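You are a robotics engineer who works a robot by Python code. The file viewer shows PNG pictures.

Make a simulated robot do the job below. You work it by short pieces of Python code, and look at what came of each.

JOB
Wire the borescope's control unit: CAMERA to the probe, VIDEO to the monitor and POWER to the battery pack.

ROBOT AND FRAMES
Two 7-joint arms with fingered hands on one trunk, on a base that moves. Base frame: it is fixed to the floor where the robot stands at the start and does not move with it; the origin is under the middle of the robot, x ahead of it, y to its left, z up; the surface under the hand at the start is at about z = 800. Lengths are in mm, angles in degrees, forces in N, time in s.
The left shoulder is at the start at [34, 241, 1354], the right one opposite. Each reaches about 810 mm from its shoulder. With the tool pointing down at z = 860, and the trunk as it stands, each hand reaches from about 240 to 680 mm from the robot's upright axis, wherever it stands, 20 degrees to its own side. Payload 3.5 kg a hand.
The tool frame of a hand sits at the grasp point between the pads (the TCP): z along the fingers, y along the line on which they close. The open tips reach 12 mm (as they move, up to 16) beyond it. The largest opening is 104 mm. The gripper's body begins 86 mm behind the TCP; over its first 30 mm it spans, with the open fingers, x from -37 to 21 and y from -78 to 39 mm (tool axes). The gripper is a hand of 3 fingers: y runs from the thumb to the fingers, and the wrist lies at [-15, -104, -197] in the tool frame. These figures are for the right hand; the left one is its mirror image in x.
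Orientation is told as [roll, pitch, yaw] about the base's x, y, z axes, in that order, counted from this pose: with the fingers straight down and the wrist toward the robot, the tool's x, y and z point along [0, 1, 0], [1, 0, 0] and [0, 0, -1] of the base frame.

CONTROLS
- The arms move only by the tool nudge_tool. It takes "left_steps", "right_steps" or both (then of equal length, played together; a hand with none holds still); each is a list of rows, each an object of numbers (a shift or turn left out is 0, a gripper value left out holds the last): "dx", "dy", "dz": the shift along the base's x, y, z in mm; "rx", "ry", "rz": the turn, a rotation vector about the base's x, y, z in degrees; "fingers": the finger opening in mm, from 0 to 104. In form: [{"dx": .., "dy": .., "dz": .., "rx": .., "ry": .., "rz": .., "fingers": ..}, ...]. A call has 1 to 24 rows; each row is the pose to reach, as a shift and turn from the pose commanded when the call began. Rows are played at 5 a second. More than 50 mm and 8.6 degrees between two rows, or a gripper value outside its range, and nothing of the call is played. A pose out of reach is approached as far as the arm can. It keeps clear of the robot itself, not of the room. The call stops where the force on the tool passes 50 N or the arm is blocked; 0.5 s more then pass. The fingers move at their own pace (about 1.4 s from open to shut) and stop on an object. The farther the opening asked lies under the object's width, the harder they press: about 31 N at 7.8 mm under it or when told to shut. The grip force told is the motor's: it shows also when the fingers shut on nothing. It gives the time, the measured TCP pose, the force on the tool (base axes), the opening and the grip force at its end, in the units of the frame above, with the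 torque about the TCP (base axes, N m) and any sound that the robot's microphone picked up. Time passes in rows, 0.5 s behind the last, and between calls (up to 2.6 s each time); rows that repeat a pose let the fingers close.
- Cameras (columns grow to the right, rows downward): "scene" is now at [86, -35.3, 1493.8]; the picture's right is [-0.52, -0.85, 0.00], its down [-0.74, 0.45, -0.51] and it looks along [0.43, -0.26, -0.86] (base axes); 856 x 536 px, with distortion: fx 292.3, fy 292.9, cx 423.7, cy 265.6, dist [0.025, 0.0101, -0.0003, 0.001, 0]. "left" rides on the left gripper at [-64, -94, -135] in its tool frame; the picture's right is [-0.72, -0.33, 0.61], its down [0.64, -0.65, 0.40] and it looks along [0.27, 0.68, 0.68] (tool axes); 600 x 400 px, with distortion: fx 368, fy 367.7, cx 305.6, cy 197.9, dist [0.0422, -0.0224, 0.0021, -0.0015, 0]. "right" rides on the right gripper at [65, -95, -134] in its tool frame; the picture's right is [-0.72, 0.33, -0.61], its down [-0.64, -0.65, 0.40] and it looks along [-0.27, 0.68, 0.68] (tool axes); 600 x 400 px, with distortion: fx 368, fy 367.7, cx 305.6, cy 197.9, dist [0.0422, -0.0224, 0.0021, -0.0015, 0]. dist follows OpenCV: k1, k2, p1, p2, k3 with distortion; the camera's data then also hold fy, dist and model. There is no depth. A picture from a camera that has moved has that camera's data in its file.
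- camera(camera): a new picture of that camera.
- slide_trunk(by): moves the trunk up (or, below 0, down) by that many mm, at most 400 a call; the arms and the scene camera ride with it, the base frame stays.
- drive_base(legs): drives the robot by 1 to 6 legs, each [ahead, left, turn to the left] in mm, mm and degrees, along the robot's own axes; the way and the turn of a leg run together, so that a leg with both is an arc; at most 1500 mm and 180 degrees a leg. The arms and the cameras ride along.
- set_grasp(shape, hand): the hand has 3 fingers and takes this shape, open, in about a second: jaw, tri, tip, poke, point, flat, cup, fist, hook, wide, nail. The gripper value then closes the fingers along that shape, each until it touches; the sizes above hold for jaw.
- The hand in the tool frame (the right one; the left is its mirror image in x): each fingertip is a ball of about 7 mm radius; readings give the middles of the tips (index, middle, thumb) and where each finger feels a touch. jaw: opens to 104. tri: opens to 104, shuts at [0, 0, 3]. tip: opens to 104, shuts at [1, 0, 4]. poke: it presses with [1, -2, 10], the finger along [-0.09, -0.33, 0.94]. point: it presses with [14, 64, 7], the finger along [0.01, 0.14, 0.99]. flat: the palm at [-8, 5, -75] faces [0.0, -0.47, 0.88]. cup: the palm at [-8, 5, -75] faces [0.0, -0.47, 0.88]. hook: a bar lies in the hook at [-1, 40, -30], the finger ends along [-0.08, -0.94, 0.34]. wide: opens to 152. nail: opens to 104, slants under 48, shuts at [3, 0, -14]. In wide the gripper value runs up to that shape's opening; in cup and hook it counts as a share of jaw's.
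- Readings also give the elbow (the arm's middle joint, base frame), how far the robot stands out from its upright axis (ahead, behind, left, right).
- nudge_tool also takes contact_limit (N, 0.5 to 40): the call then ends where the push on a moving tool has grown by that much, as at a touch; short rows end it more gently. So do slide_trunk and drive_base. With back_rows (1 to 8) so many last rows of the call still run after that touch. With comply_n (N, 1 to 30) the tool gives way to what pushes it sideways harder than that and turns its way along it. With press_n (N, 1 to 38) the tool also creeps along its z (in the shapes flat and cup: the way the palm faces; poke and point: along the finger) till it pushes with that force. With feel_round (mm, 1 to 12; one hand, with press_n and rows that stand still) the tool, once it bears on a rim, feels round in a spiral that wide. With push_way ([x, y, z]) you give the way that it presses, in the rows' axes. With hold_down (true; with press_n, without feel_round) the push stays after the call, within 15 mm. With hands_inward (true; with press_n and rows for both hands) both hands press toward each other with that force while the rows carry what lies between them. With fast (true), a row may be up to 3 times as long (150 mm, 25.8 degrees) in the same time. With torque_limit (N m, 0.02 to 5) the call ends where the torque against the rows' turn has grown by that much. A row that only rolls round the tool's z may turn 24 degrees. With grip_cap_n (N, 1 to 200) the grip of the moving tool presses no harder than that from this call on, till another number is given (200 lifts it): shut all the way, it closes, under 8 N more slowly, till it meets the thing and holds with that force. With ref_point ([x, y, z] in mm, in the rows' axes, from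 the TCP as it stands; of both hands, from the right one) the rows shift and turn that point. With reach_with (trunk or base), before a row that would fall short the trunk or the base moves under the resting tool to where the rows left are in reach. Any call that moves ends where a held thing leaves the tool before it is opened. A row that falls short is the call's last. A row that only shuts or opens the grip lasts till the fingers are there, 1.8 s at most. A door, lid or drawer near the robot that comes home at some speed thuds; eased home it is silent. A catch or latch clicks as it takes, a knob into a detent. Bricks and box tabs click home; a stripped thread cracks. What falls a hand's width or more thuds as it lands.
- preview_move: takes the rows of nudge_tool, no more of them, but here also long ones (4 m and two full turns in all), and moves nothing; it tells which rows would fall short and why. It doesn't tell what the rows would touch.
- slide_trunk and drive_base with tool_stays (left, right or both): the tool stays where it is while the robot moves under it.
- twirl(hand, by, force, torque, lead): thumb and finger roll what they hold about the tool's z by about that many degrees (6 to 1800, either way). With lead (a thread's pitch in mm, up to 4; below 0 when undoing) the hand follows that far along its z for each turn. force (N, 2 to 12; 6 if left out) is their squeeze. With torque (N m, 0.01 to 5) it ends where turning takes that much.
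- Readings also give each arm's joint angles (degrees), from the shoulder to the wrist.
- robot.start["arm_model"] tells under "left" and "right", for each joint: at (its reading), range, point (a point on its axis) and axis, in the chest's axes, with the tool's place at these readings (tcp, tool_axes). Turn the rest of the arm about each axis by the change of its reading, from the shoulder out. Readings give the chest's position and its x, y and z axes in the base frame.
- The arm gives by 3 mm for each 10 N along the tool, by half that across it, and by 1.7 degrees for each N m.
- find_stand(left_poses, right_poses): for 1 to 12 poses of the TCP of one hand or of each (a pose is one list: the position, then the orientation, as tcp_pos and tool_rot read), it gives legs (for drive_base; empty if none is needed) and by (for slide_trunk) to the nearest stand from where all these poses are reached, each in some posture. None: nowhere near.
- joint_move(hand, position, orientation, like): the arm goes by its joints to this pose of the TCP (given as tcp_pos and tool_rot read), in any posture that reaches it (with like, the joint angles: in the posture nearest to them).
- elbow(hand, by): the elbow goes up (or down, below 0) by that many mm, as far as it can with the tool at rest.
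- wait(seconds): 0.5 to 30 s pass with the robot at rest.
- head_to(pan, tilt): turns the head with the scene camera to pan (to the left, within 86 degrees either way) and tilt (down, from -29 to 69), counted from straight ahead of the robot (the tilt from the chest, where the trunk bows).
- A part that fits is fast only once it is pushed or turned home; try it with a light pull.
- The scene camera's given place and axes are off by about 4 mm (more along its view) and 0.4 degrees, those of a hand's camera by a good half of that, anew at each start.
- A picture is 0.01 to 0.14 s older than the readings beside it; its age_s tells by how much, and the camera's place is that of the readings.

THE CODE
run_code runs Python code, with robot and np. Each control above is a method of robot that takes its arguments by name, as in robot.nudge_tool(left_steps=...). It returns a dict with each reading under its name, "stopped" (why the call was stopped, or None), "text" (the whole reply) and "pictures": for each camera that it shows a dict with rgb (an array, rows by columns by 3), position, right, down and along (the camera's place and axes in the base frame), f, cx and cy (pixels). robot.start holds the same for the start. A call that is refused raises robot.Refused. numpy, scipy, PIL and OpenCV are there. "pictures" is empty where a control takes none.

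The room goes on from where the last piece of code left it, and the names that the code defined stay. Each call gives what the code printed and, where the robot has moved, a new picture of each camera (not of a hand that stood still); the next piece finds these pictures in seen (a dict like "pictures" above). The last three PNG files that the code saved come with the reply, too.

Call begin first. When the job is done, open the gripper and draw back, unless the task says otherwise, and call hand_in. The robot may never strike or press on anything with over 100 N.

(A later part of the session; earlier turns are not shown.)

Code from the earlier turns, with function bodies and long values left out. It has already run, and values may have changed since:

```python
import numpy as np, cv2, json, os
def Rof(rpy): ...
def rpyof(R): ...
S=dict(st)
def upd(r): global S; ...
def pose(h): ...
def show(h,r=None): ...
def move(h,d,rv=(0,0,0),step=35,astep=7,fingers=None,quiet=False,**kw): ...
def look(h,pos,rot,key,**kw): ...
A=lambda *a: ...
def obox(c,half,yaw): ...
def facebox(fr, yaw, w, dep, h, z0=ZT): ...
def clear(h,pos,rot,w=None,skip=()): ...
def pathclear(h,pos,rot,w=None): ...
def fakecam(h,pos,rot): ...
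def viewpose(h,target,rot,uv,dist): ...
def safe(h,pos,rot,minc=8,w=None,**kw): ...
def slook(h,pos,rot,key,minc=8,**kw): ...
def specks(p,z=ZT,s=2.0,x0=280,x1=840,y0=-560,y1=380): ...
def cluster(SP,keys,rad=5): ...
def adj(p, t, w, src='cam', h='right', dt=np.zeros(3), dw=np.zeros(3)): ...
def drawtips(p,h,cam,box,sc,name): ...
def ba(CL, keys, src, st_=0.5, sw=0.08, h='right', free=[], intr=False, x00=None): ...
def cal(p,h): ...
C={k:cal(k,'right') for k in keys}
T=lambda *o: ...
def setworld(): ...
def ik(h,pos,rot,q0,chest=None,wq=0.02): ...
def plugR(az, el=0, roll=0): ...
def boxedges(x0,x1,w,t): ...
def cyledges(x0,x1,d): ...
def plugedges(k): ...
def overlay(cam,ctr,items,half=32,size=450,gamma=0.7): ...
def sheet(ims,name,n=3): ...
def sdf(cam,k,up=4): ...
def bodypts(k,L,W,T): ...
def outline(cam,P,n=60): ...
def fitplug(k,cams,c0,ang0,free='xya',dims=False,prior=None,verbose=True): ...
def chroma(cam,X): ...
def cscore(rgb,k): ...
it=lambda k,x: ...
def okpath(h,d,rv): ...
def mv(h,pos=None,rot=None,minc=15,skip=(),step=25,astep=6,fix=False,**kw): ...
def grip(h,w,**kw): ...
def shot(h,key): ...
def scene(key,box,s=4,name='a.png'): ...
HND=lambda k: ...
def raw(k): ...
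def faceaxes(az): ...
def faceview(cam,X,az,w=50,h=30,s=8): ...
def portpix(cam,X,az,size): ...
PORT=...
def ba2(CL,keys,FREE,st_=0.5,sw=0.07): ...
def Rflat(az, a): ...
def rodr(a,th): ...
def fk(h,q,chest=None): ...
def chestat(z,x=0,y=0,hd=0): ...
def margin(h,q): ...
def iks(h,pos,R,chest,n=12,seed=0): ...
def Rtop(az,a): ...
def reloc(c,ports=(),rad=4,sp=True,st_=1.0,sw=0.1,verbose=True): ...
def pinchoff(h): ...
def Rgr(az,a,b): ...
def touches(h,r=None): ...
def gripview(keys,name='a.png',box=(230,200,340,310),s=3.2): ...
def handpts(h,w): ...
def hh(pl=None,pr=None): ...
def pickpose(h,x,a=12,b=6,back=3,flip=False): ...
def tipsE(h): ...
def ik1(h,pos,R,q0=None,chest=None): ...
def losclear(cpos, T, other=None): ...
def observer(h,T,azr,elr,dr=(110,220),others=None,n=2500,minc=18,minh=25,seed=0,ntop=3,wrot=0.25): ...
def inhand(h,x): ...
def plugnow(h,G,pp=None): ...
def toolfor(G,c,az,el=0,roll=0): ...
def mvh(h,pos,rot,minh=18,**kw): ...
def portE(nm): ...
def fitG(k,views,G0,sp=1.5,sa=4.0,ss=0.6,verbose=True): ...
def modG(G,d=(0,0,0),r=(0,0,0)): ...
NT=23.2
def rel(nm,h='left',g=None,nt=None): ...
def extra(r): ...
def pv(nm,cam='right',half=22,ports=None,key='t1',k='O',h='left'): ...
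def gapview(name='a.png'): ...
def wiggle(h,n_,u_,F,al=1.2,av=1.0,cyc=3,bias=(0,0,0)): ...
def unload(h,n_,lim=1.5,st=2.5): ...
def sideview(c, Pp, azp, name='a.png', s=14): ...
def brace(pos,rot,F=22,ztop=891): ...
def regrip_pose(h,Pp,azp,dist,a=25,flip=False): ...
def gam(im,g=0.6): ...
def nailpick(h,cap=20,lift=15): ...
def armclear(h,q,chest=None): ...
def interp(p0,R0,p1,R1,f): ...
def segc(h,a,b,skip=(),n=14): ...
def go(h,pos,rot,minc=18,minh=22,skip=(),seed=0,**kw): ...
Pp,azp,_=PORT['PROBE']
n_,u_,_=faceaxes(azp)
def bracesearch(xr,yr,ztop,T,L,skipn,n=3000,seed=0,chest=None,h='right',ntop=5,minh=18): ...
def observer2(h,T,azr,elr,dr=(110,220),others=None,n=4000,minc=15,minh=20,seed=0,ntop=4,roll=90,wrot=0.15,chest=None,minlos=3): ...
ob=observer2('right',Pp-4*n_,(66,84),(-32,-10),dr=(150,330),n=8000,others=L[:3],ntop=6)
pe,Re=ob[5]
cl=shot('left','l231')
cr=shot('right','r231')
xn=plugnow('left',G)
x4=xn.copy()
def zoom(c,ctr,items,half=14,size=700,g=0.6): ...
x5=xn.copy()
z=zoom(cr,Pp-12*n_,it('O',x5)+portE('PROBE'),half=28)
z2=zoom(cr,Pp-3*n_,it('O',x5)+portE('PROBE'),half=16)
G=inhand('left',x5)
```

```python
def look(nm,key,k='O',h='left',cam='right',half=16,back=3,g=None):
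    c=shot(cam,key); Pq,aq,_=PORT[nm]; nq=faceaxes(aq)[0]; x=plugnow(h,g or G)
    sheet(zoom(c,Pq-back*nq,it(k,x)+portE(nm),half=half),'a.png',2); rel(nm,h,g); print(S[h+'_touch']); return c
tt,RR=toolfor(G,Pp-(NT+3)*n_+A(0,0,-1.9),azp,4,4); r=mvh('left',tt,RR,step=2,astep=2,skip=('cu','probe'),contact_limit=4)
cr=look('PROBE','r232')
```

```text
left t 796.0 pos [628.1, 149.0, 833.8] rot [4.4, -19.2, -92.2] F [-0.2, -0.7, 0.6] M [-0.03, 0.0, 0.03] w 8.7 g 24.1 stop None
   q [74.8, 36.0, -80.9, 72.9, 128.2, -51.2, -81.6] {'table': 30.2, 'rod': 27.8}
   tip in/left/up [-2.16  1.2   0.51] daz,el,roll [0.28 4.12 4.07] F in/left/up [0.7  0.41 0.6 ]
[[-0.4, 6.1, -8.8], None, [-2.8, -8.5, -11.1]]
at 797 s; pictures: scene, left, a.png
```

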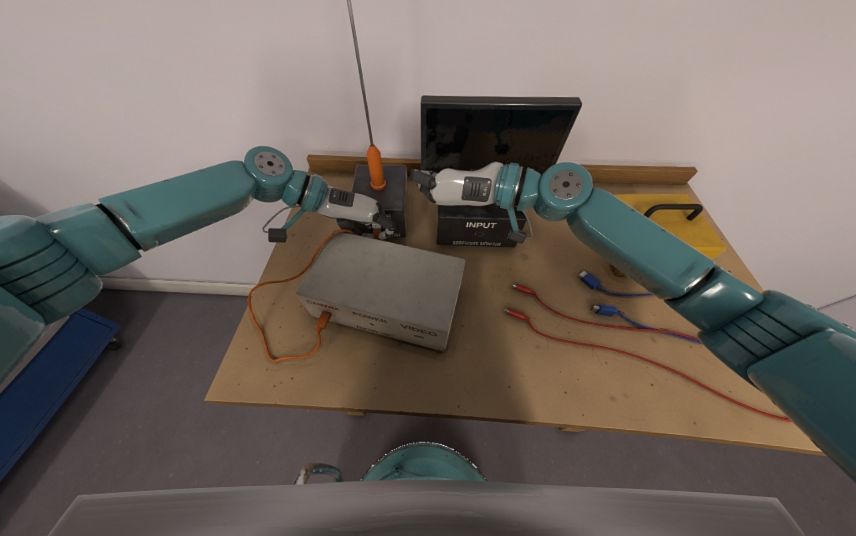

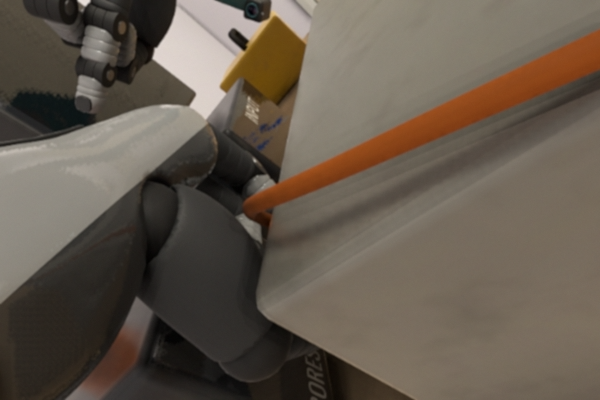

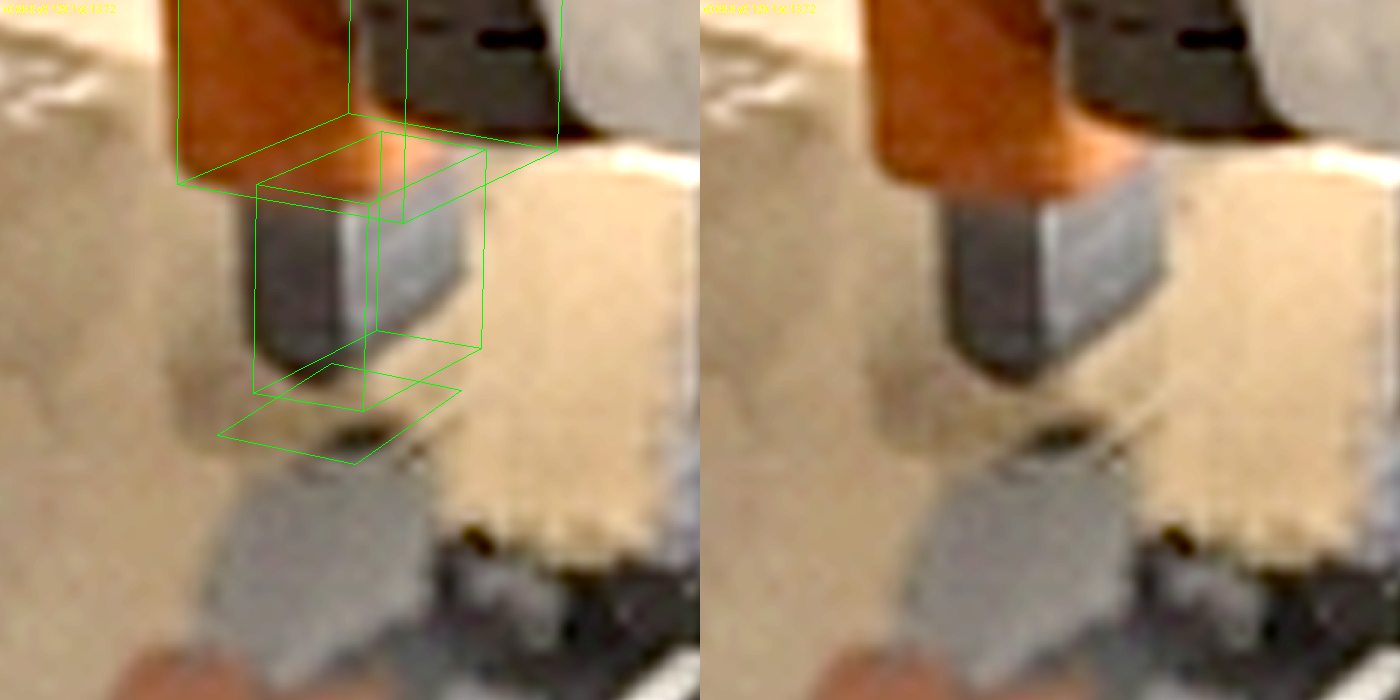

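```python
G=modG(G,d=(-0.7,0,-0.7))
move('left',1.5*u_,step=1,quiet=True); upd(robot.wait(seconds=0.5)); rel('PROBE')
r=move('left',8*n_,step=0.7,contact_limit=4); extra(r)
cr=look('PROBE','r233')
```

```text
tip in/left/up [-3.28 -1.16 -0.64] daz,el,roll [0.28 4.12 4.07] F in/left/up [ 0.4 -0.2 -0.4]
left t 800.1 pos [631.2, 147.2, 833.1] rot [4.5, -19.2, -92.2] F [-1.0, 0.2, 0.4] M [0.01, -0.01, 0.0] w 8.5 g 23.9 stop stopped in row 10 (left hand): the force on the tool changed by as much as was asked; the commanded pose now lies on the row's line, as far along as the tool got
   | stops so far: 1 | stopped in row 10 (left hand): the force on the tool changed by as much as was asked; the commanded pose now lies on the row's line, as far along as the tool got
   tip in/left/up [ 0.41 -0.61 -0.94] daz,el,roll [0.28 4.12 4.07] F in/left/up [-0.81  0.69  1.1 ]
[[-0.6, 6.9, -8.8], None, [-4.2, -8.7, -11.1]]
at 801 s; pictures: scene, left, a.png
```

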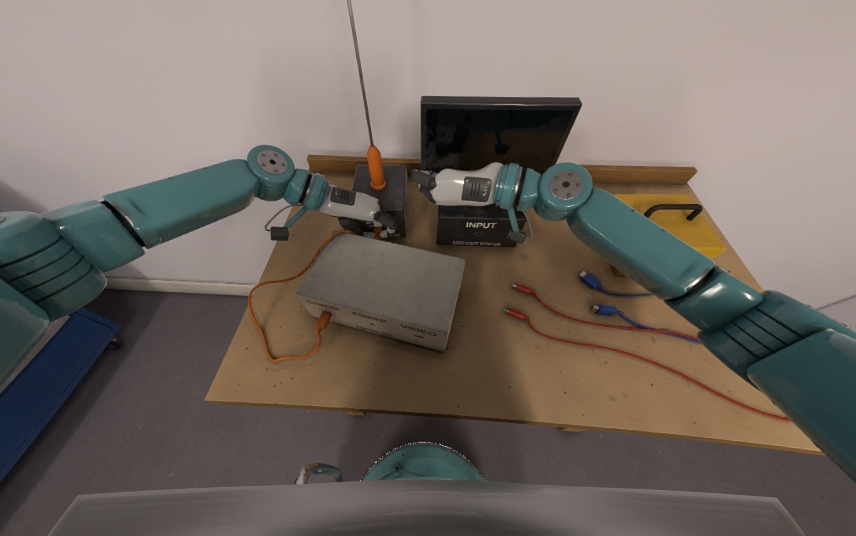

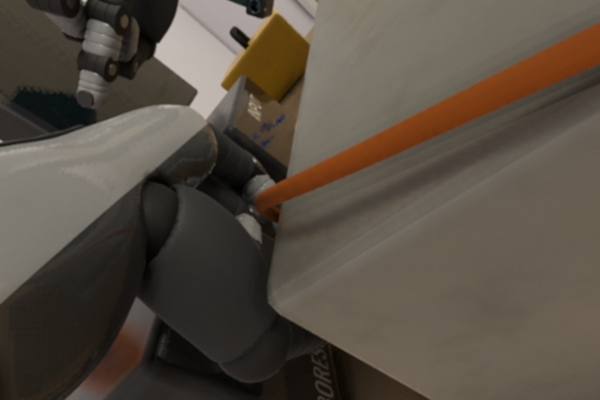

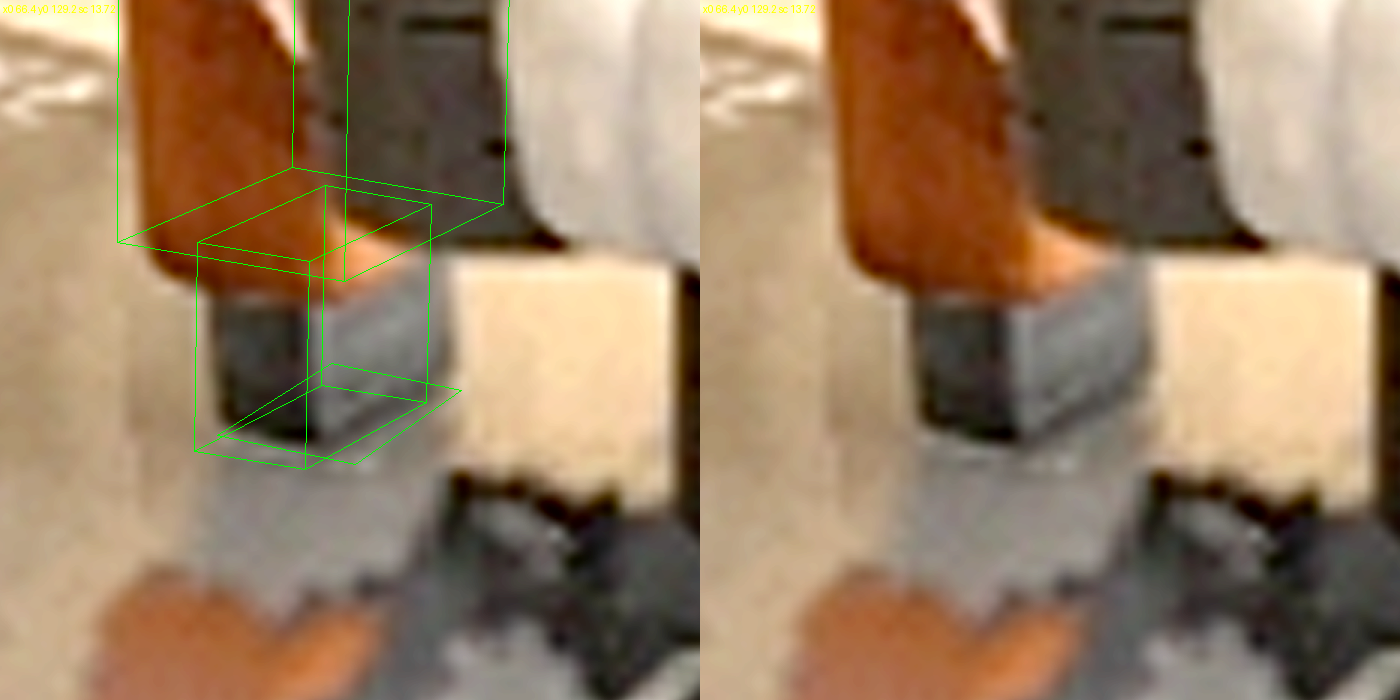

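```python
def pushrows(h,n_,F,d=(0,0,0),rv=(0,0,0),n=6,hold=4,ref=None):
    d=np.array(d,float); rv=np.array(rv,float)
    rows=[dict(zip(('dx','dy','dz','rx','ry','rz'),map(float,np.r_[d,rv]*min(1,(i+1)/n)))) for i in range(n+hold)]
    kw={} if ref is None else dict(ref_point=[float(v) for v in pose(h)[1]@np.array(ref,float)])
    r=upd(robot.nudge_tool(**{h+'_steps':rows},press_n=F,push_way=[float(v) for v in n_],**kw)); show(h,r); extra(r); return r
r=pushrows('left',n_,5,d=(0,0,3),rv=3*u_,ref=(-2,-1,-10))
cr=look('PROBE','r234',half=20,back=6)
```

```text
left t 802.8 pos [633.1, 147.3, 833.7] rot [7.3, -19.0, -93.5] F [-4.0, -0.9, -2.5] M [-0.01, 0.03, -0.07] w 8.0 g 24.0 stop None
   | stops so far: 1
   tip in/left/up [ 1.67 -0.65  0.75] daz,el,roll [-0.08  6.87  4.17] F in/left/up [-3.77 -2.65 -2.  ]
[[-0.7, 5.7, -8.7], None, [-2.5, -9.4, -10.7]]
at 803 s; pictures: scene, a.png
```

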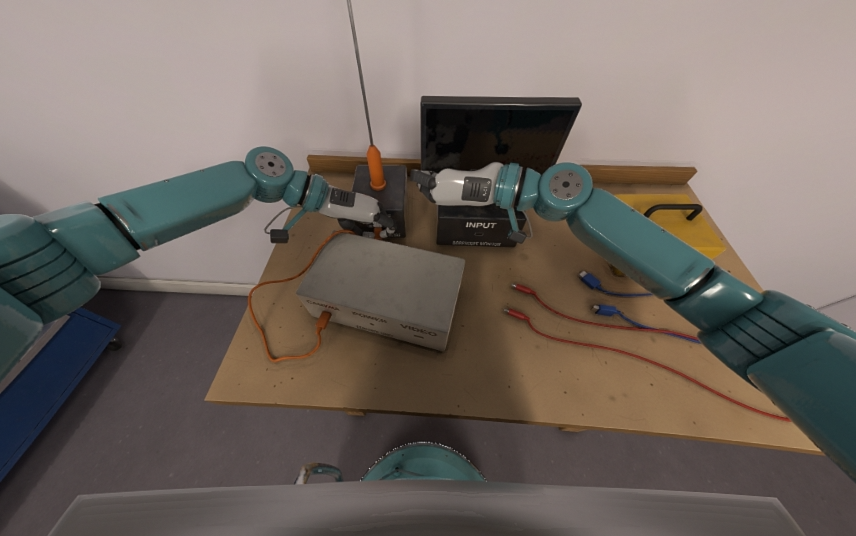

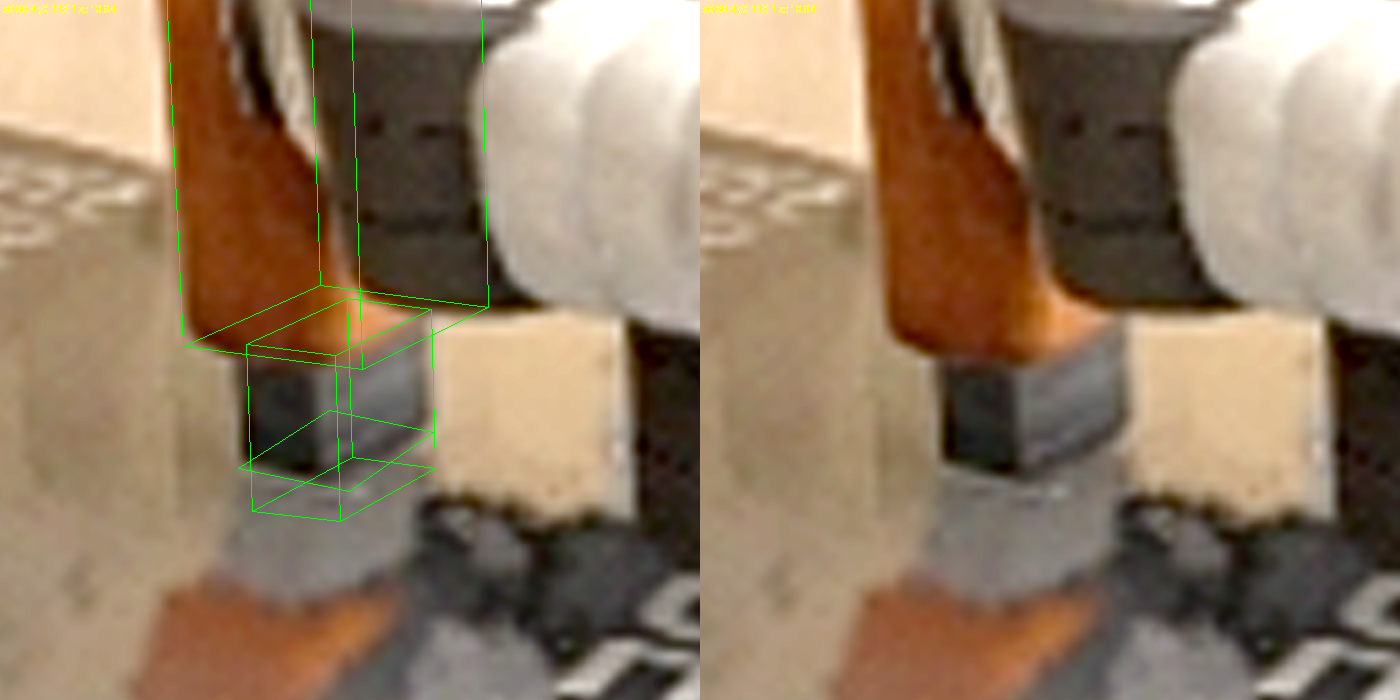

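```python
r=pushrows('left',n_,5,d=A(0,0,2.5)+0.7*u_,rv=2*u_-3*n_,ref=(-2,-1,-10))
cr=shot('right','r235'); z1=zoom(cr,Pp-6*n_,portE('PROBE'),half=20)[0]; rel('PROBE')
r=wiggle('left',n_,u_,8,al=0.9,av=0.9,cyc=2)
cr=shot('right','r236'); z2=zoom(cr,Pp-6*n_,portE('PROBE'),half=20)[0]; rel('PROBE'); print(S['left_touch'])
sheet([z1,z2],'a.png',2)
```

```text
left t 805.6 pos [632.8, 145.0, 836.1] rot [9.3, -21.9, -94.5] F [-6.0, 0.5, -4.0] M [-0.04, 0.05, 0.06] w 7.9 g 23.9 stop None
   | stops so far: 1
   tip in/left/up [ 1.12 -2.39  3.66] daz,el,roll [0.06 8.67 1.13] F in/left/up [-6.4  -0.28 -3.8 ]
left t 809.3 pos [632.7, 145.5, 836.9] rot [9.4, -22.0, -94.6] F [-8.7, -0.8, -4.3] M [-0.07, 0.03, 0.03] w 7.9 g 24.5 stop None
   | stops so far: 1
   tip in/left/up [ 1.01 -1.86  4.35] daz,el,roll [0.08 8.66 1.03] F in/left/up [-8.7  -0.31 -3.2 ]
[[-1.3, 5.7, -8.9], None, [-2.0, -8.9, -11.4]]
at 810 s; pictures: scene, left, a.png
```

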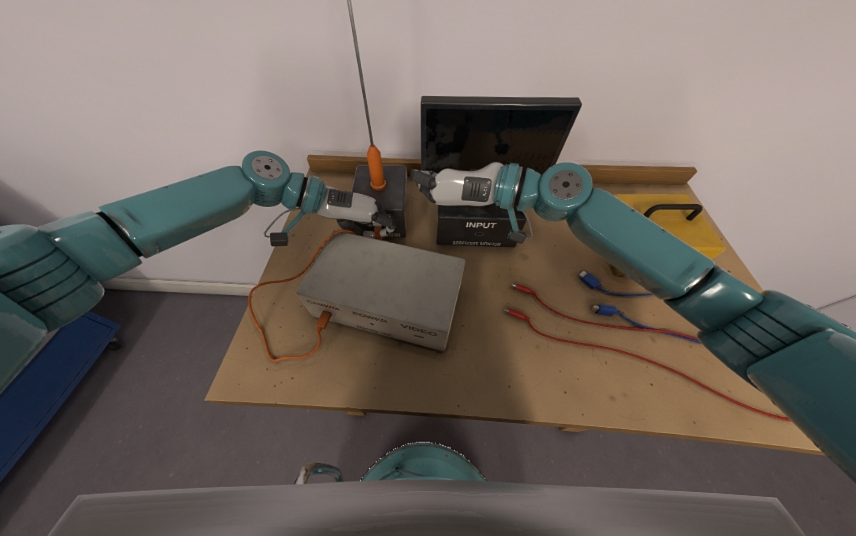

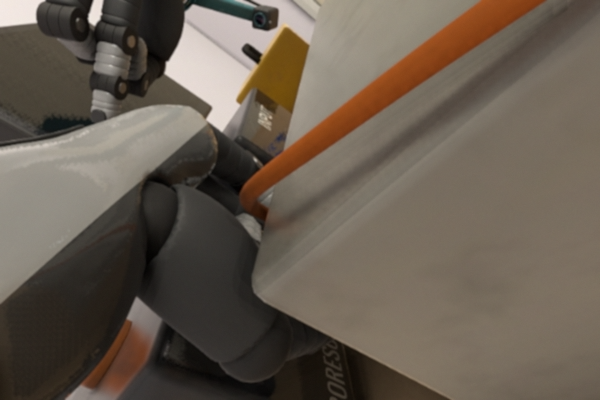

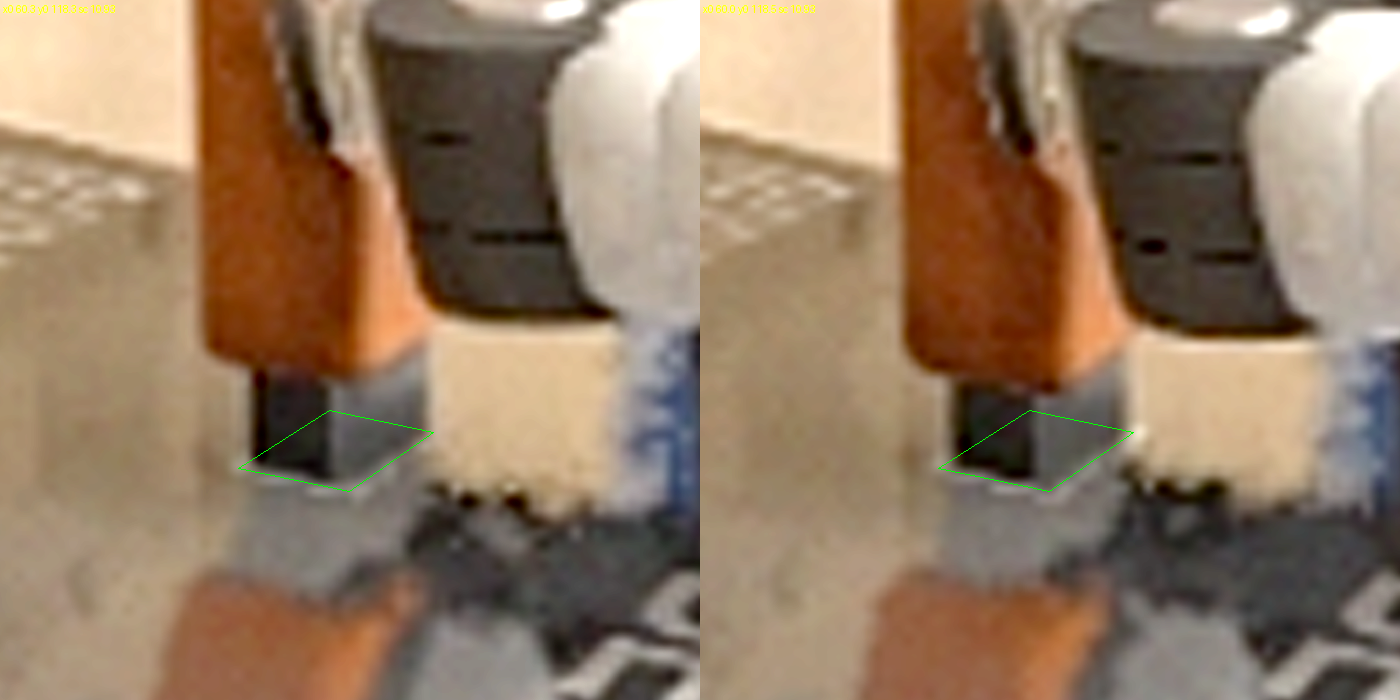

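```python
r=pushrows('left',n_,2,d=A(0,0,1.0),rv=1.0*u_,ref=(-2,-1,-10))
grip('left',0,grip_cap_n=7); upd(robot.wait(seconds=1)); rel('PROBE')
cr=shot('right','r237'); z1=zoom(cr,Pp-6*n_,portE('PROBE'),half=20)[0]
grip('left',0,grip_cap_n=26)
cr=shot('right','r238'); z2=zoom(cr,Pp-6*n_,portE('PROBE'),half=20)[0]; rel('PROBE'); print(S['left_touch'])
sheet([z1,z2],'a.png',2)
```

```text
left t 812.2 pos [632.9, 147.5, 837.4] rot [10.3, -21.9, -94.7] F [-2.7, 0.1, -4.8] M [-0.06, 0.09, 0.03] w 7.8 g 23.7 stop None
   | stops so far: 1
left t 813.1 pos [635.4, 147.0, 839.1] rot [10.6, -21.9, -94.7] F [-1.5, 1.0, -2.7] M [-0.05, 0.04, 0.07] w 8.4 g 7.4 stop None
   tips [[-4.4, 9.8, -12.7], [7.9, -1.9, -59.5], [-3.1, -15.5, -13.8]] [[-2.5, 6.6, -9.6], None, [-0.9, -10.8, -9.8]]
   tip in/left/up [ 3.63 -0.48  7.48] daz,el,roll [0.22 9.78 1.05] F in/left/up [-2.71  0.87 -2.  ]
left t 815.4 pos [633.1, 145.8, 838.0] rot [10.6, -21.9, -94.8] F [-2.0, 1.6, -3.8] M [-0.01, -0.01, 0.06] w 8.5 g 26.2 stop None
   tips [[-3.7, 11.0, -13.2], [8.0, -2.3, -58.8], [-2.2, -13.3, -13.6]] [[-0.6, 5.4, -7.8], None, [-1.3, -10.0, -8.9]]
   tip in/left/up [ 1.14 -1.51  5.88] daz,el,roll [0.22 9.78 1.05] F in/left/up [-1.8  -0.32 -2.4 ]
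[[-1.1, 6.0, -8.0], None, [-1.4, -9.8, -8.8]]
at 816 s; pictures: scene, a.png
```

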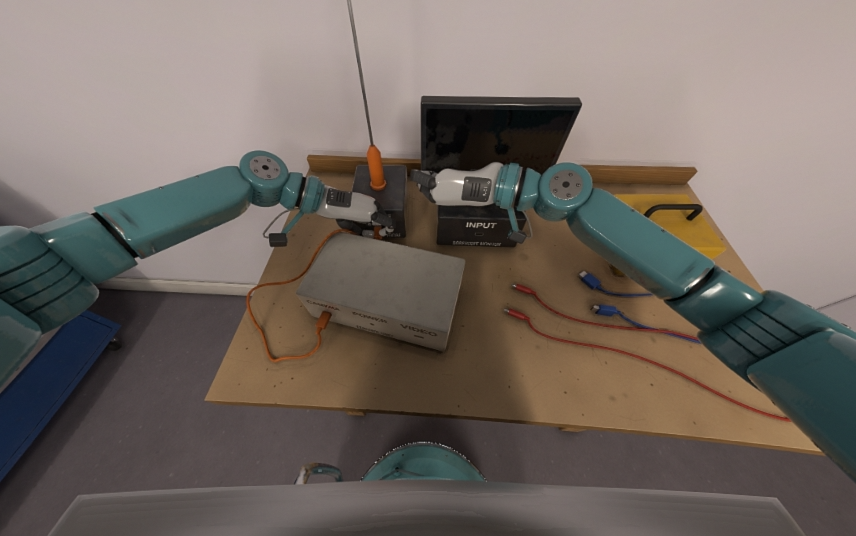

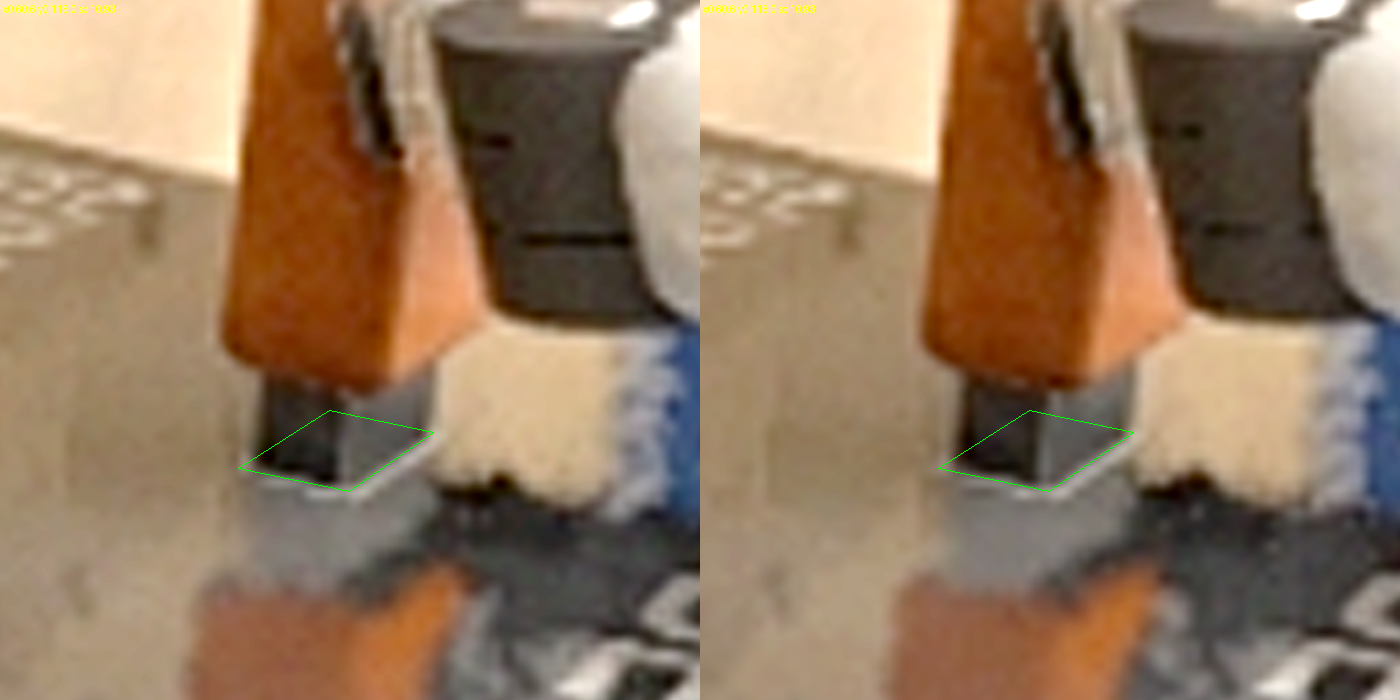

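```python
r=wiggle('left',n_,u_,11,al=1.0,av=1.0,cyc=3,bias=(0,0,-1.3))
cr=shot('right','r239'); z2=zoom(cr,Pp-6*n_,portE('PROBE'),half=20); rel('PROBE'); print(S['left_touch'])
sheet(z2,'a.png',2)
```

```text
left t 820.4 pos [636.0, 143.5, 838.4] rot [10.8, -22.1, -95.0] F [-12.1, -2.3, -1.3] M [-0.04, -0.05, 0.02] w 8.0 g 26.0 stop None
   | stops so far: 1
   tip in/left/up [ 4.04 -3.77  6.22] daz,el,roll [0.14 9.95 0.83] F in/left/up [-12.37  -2.45  -1.7 ]
[[-1.5, 5.7, -8.9], None, [-1.6, -9.6, -10.1]]
at 821 s; pictures: scene, a.png
```

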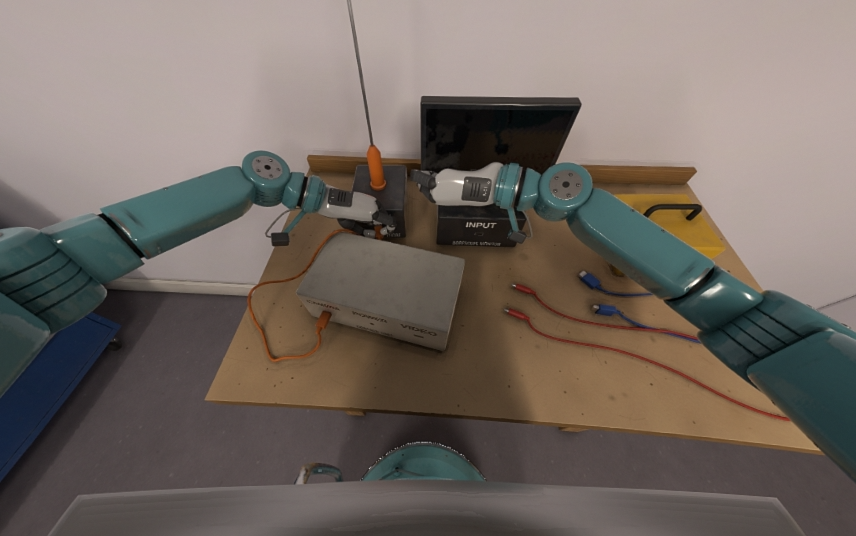

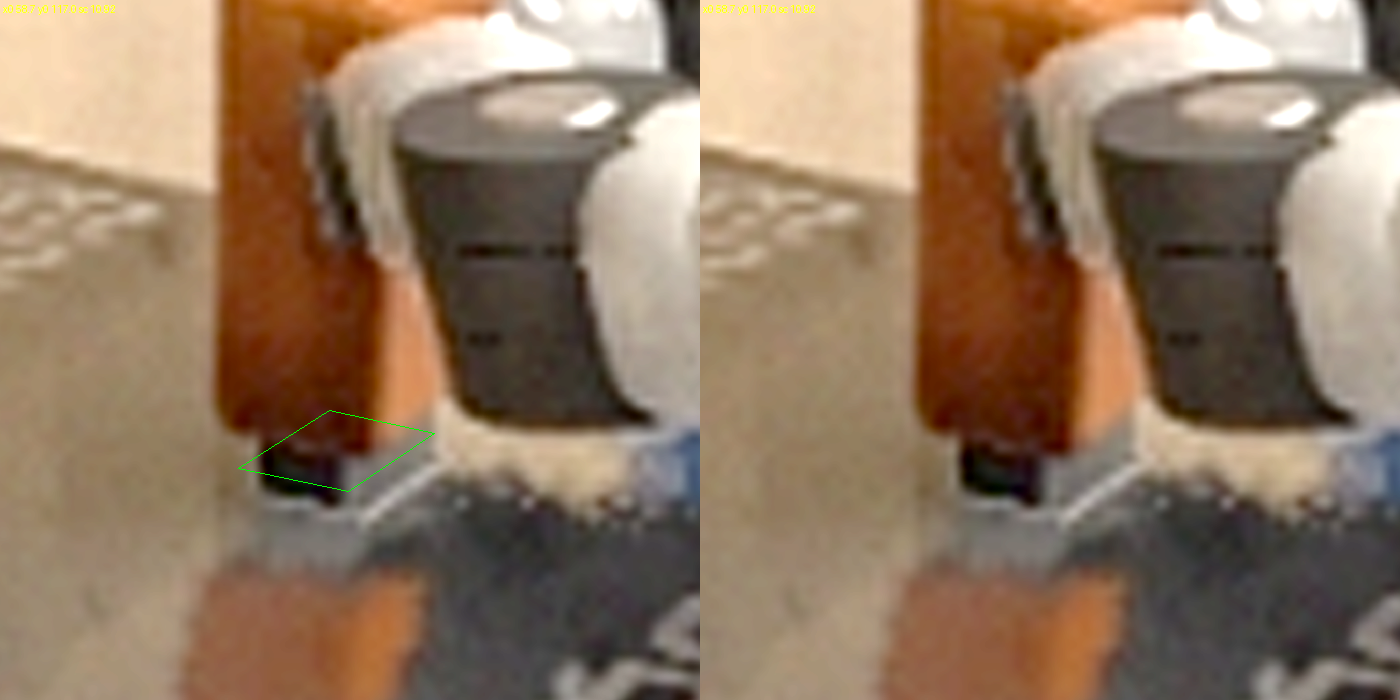

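```python
r=wiggle('left',n_,u_,14,al=1.0,av=1.0,cyc=3,bias=0.6*u_)
cr=shot('right','r240'); rel('PROBE'); print(S['left_touch'])
def raw(c,box,s=8,g=0.6):
    a=c['rgb'][box[1]:box[3],box[0]:box[2]]; return cv2.resize((255*(a/255.)**g).astype(np.uint8),None,fx=s,fy=s,interpolation=cv2.INTER_CUBIC)
ims=[raw(C[k],(40,100,130,200),6) for k in ('r236','r239','r240')]
sheet(ims,'a.png',3)
def shift(c0,c1,box):
    a=[cv2.cvtColor(c['rgb'],cv2.COLOR_RGB2GRAY)[box[1]:box[3],box[0]:box[2]].astype(np.float32) for c in (c0,c1)]
    return np.round(cv2.phaseCorrelate(a[0],a[1],cv2.createHanningWindow(a[0].shape[::-1],cv2.CV_32F))[0],2)
for k in ('r236','r239','r240'): print(k,'probe',shift(C['r232'],C[k],(130,230,260,310)),'screen',shift(C['r232'],C[k],(130,310,250,398)))
```

```text
left t 825.5 pos [638.1, 143.8, 837.0] rot [10.7, -22.0, -94.8] F [-15.0, 0.9, -0.8] M [-0.11, -0.02, 0.09] w 7.6 g 25.9 stop None
   | stops so far: 1
   tip in/left/up [ 6.14 -3.41  4.8 ] daz,el,roll [0.28 9.86 0.94] F in/left/up [-14.91   0.92  -0.7 ]
[[-1.4, 5.7, -8.8], None, [-2.6, -8.6, -9.9]]
r236 probe [-0.06  0.42] screen [-0.38  0.2 ]
r239 probe [-0.51  0.88] screen [-0.89  0.68]
r240 probe [-0.74  1.36] screen [-0.76  0.98]
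at 826 s; pictures: scene, a.png
```

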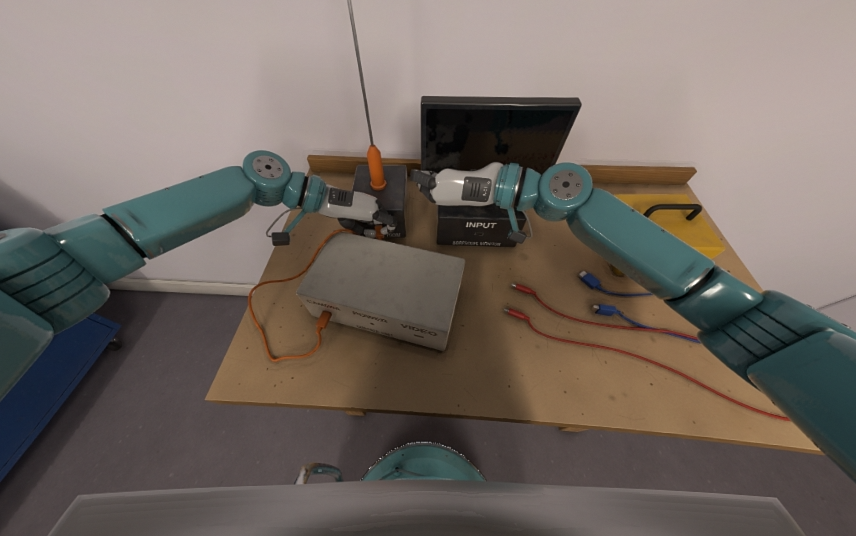

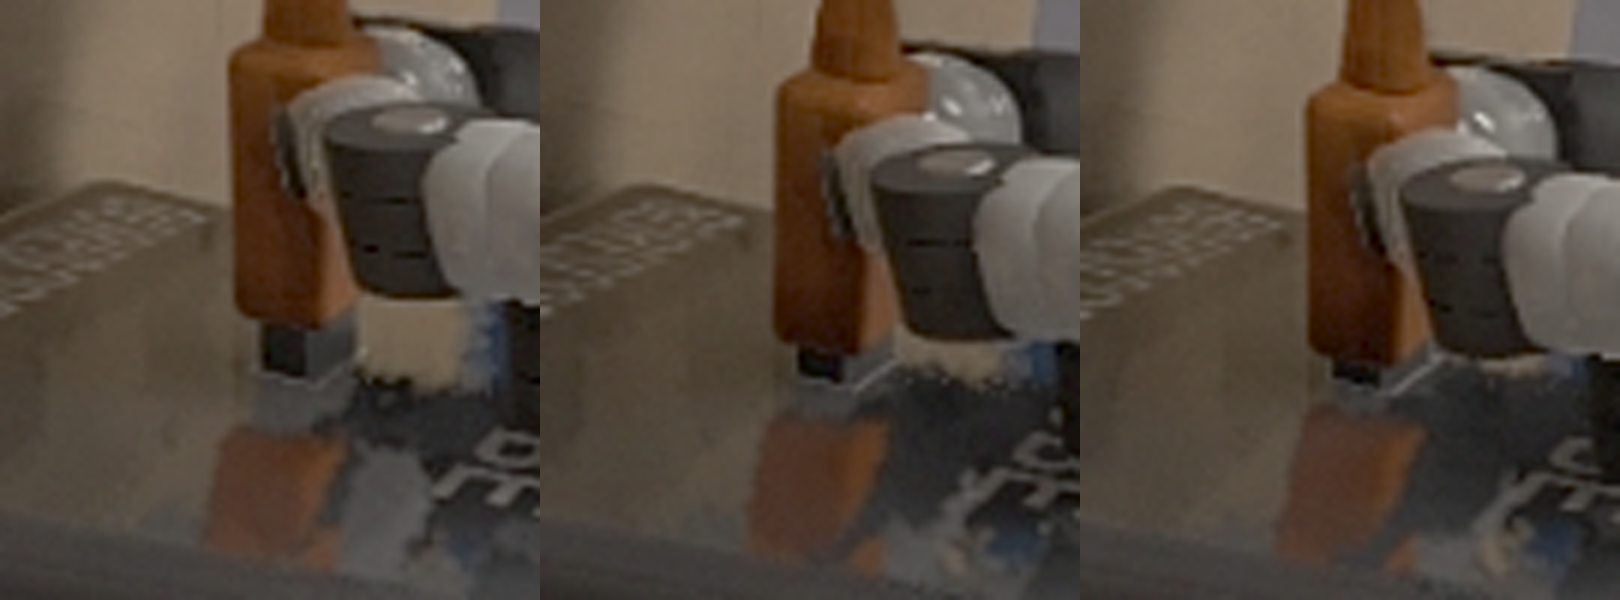

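```python
ims=[]
for i,F in enumerate((17,17)):
    if i==0: upd(robot.nudge_tool(left_steps=[dict(fingers=0.0)]*2,grip_cap_n=30))
    r=wiggle('left',n_,u_,F,al=1.1,av=1.1,cyc=3)
    cr=shot('right','r24%d'%(i+1)); rel('PROBE'); print(S['left_touch'],'probe',shift(C['r232'],cr,(130,230,260,310)),'screen',shift(C['r232'],cr,(130,310,250,398)))
    ims.append(raw(cr,(55,110,125,190),10))
    if S['left_touch'][1] is not None: break
sheet(ims,'a.png',2)
```

```text
left t 831.0 pos [641.6, 145.2, 838.8] rot [10.5, -22.2, -94.9] F [-16.7, 1.7, -2.0] M [-0.2, -0.02, 0.12] w 7.4 g 29.8 stop None
   | stops so far: 1
   tip in/left/up [ 9.76 -1.97  6.64] daz,el,roll [0.18 9.75 0.75] F in/left/up [-16.72   1.5   -2.5 ]
[[-2.6, 6.4, -8.4], None, [-2.1, -9.0, -10.5]] probe [-1.42  4.63] screen [-1.7   1.74]
left t 836.1 pos [652.9, 144.4, 838.4] rot [10.8, -22.2, -95.0] F [-13.1, 0.9, 0.4] M [-0.13, -0.11, 0.04] w 7.2 g 29.8 stop None
   | stops so far: 1
   tip in/left/up [20.93 -2.64  6.31] daz,el,roll [0.15 9.94 0.73] F in/left/up [-12.61   0.95  -0.5 ]
[[-3.2, 6.2, -8.8], [18.7, 23.7, -29.7], [-5.3, -9.6, -10.1]] probe [-3.   13.09] screen [-1.24  1.09]
at 837 s; pictures: scene, left, a.png
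```

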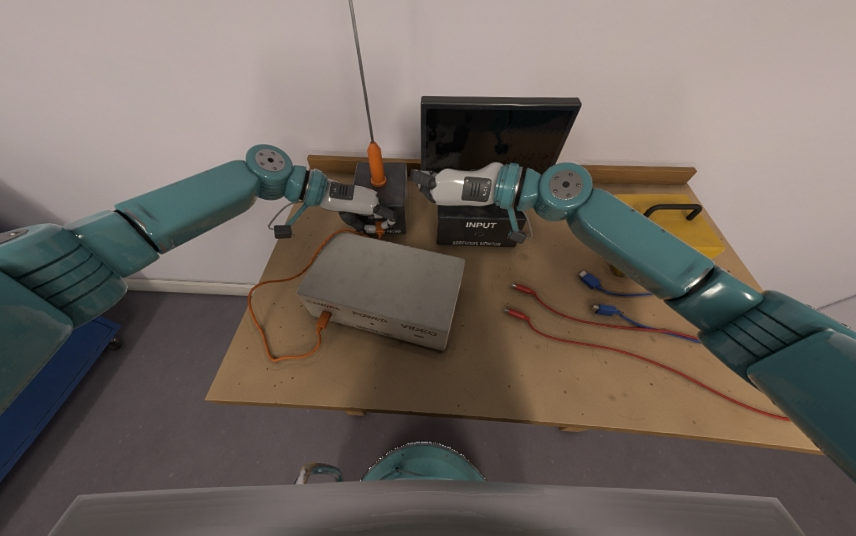

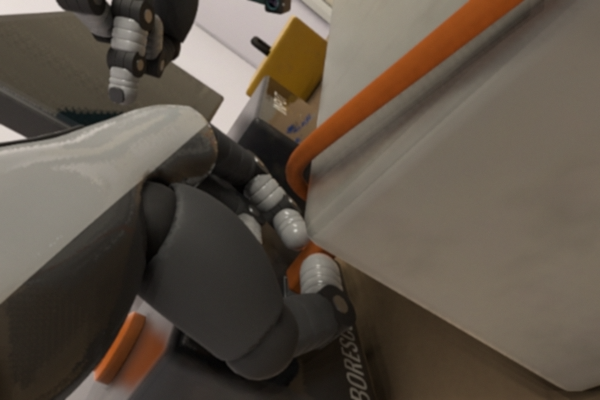

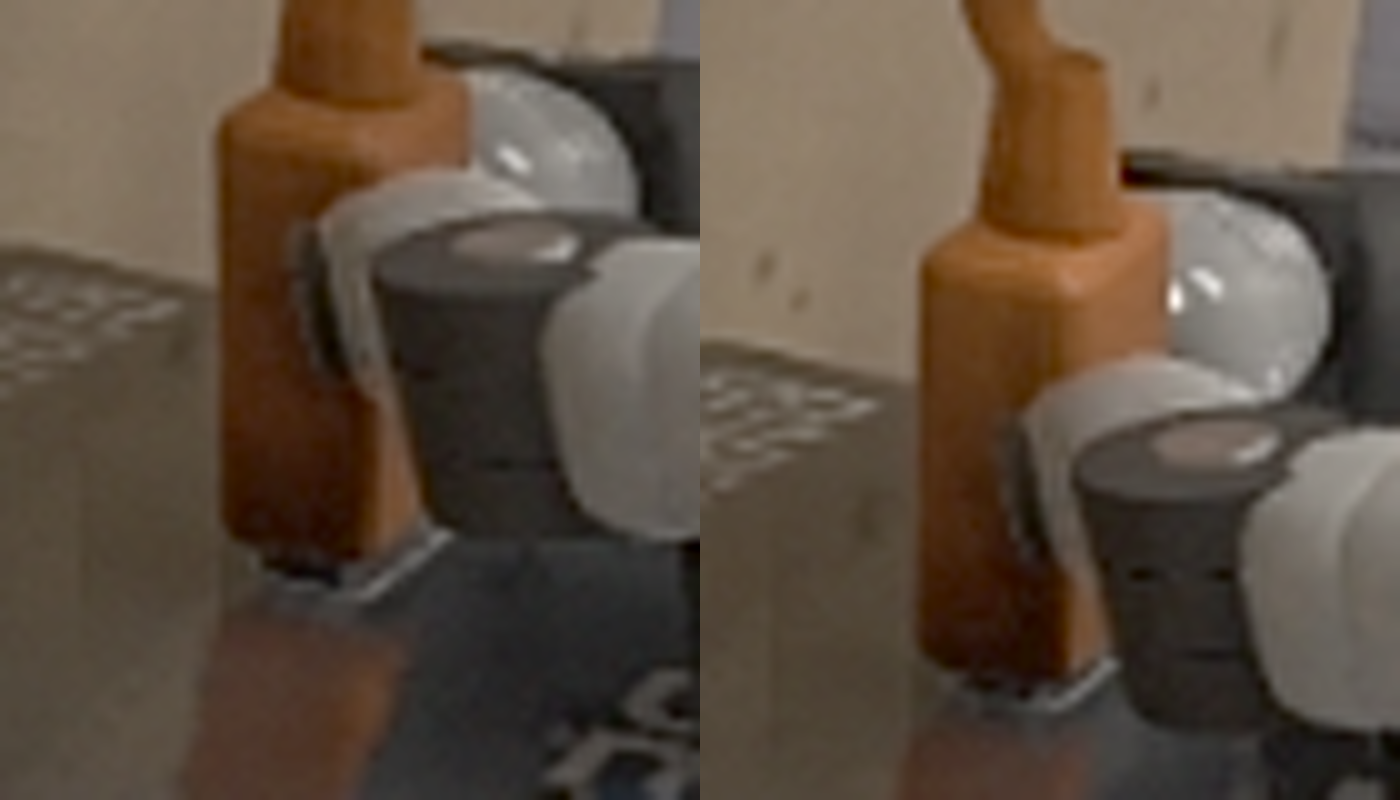

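```python
unload('left',n_)
grip('left',24,grip_cap_n=30); 
move('left',-6*n_,step=2,contact_limit=4)
cr=shot('right','r243'); print('probe',shift(C['r232'],cr,(130,230,260,310)),'screen',shift(C['r232'],cr,(130,310,250,398)))
sheet([raw(cr,(50,95,140,200),8)],'a.png',1)
print(clear('left',*pose('left')))
```

```text
left t 839.2 pos [652.2, 144.8, 837.6] rot [10.9, -22.1, -94.6] F [-0.3, -0.2, -2.5] M [-0.12, 0.08, 0.05] w 7.2 g 30.1 stop None
left t 840.9 pos [652.3, 145.0, 837.9] rot [10.9, -21.8, -94.7] F [0.1, 0.0, 0.2] M [0.01, 0.02, -0.01] w 24.0 g 0.0 stop None
   tips [[-2.1, 20.0, -13.7], [8.4, -3.3, -45.7], [-2.1, -19.9, -15.0]] None
left t 842.0 pos [646.0, 144.1, 838.8] rot [10.9, -21.8, -94.7] F [0.6, -0.2, 0.1] M [-0.03, 0.01, 0.0] w 23.9 g 0.0 stop None
probe [-1.76 12.14] screen [-0.06  0.09]
{'table': 30.9, 'cu': 17.6, 'mon': 86.1, 'screen': 78.0, 'probe': -4.3, 'rod': 19.7, 'bat': 438.6}
at 842 s; pictures: scene, left, a.png
```

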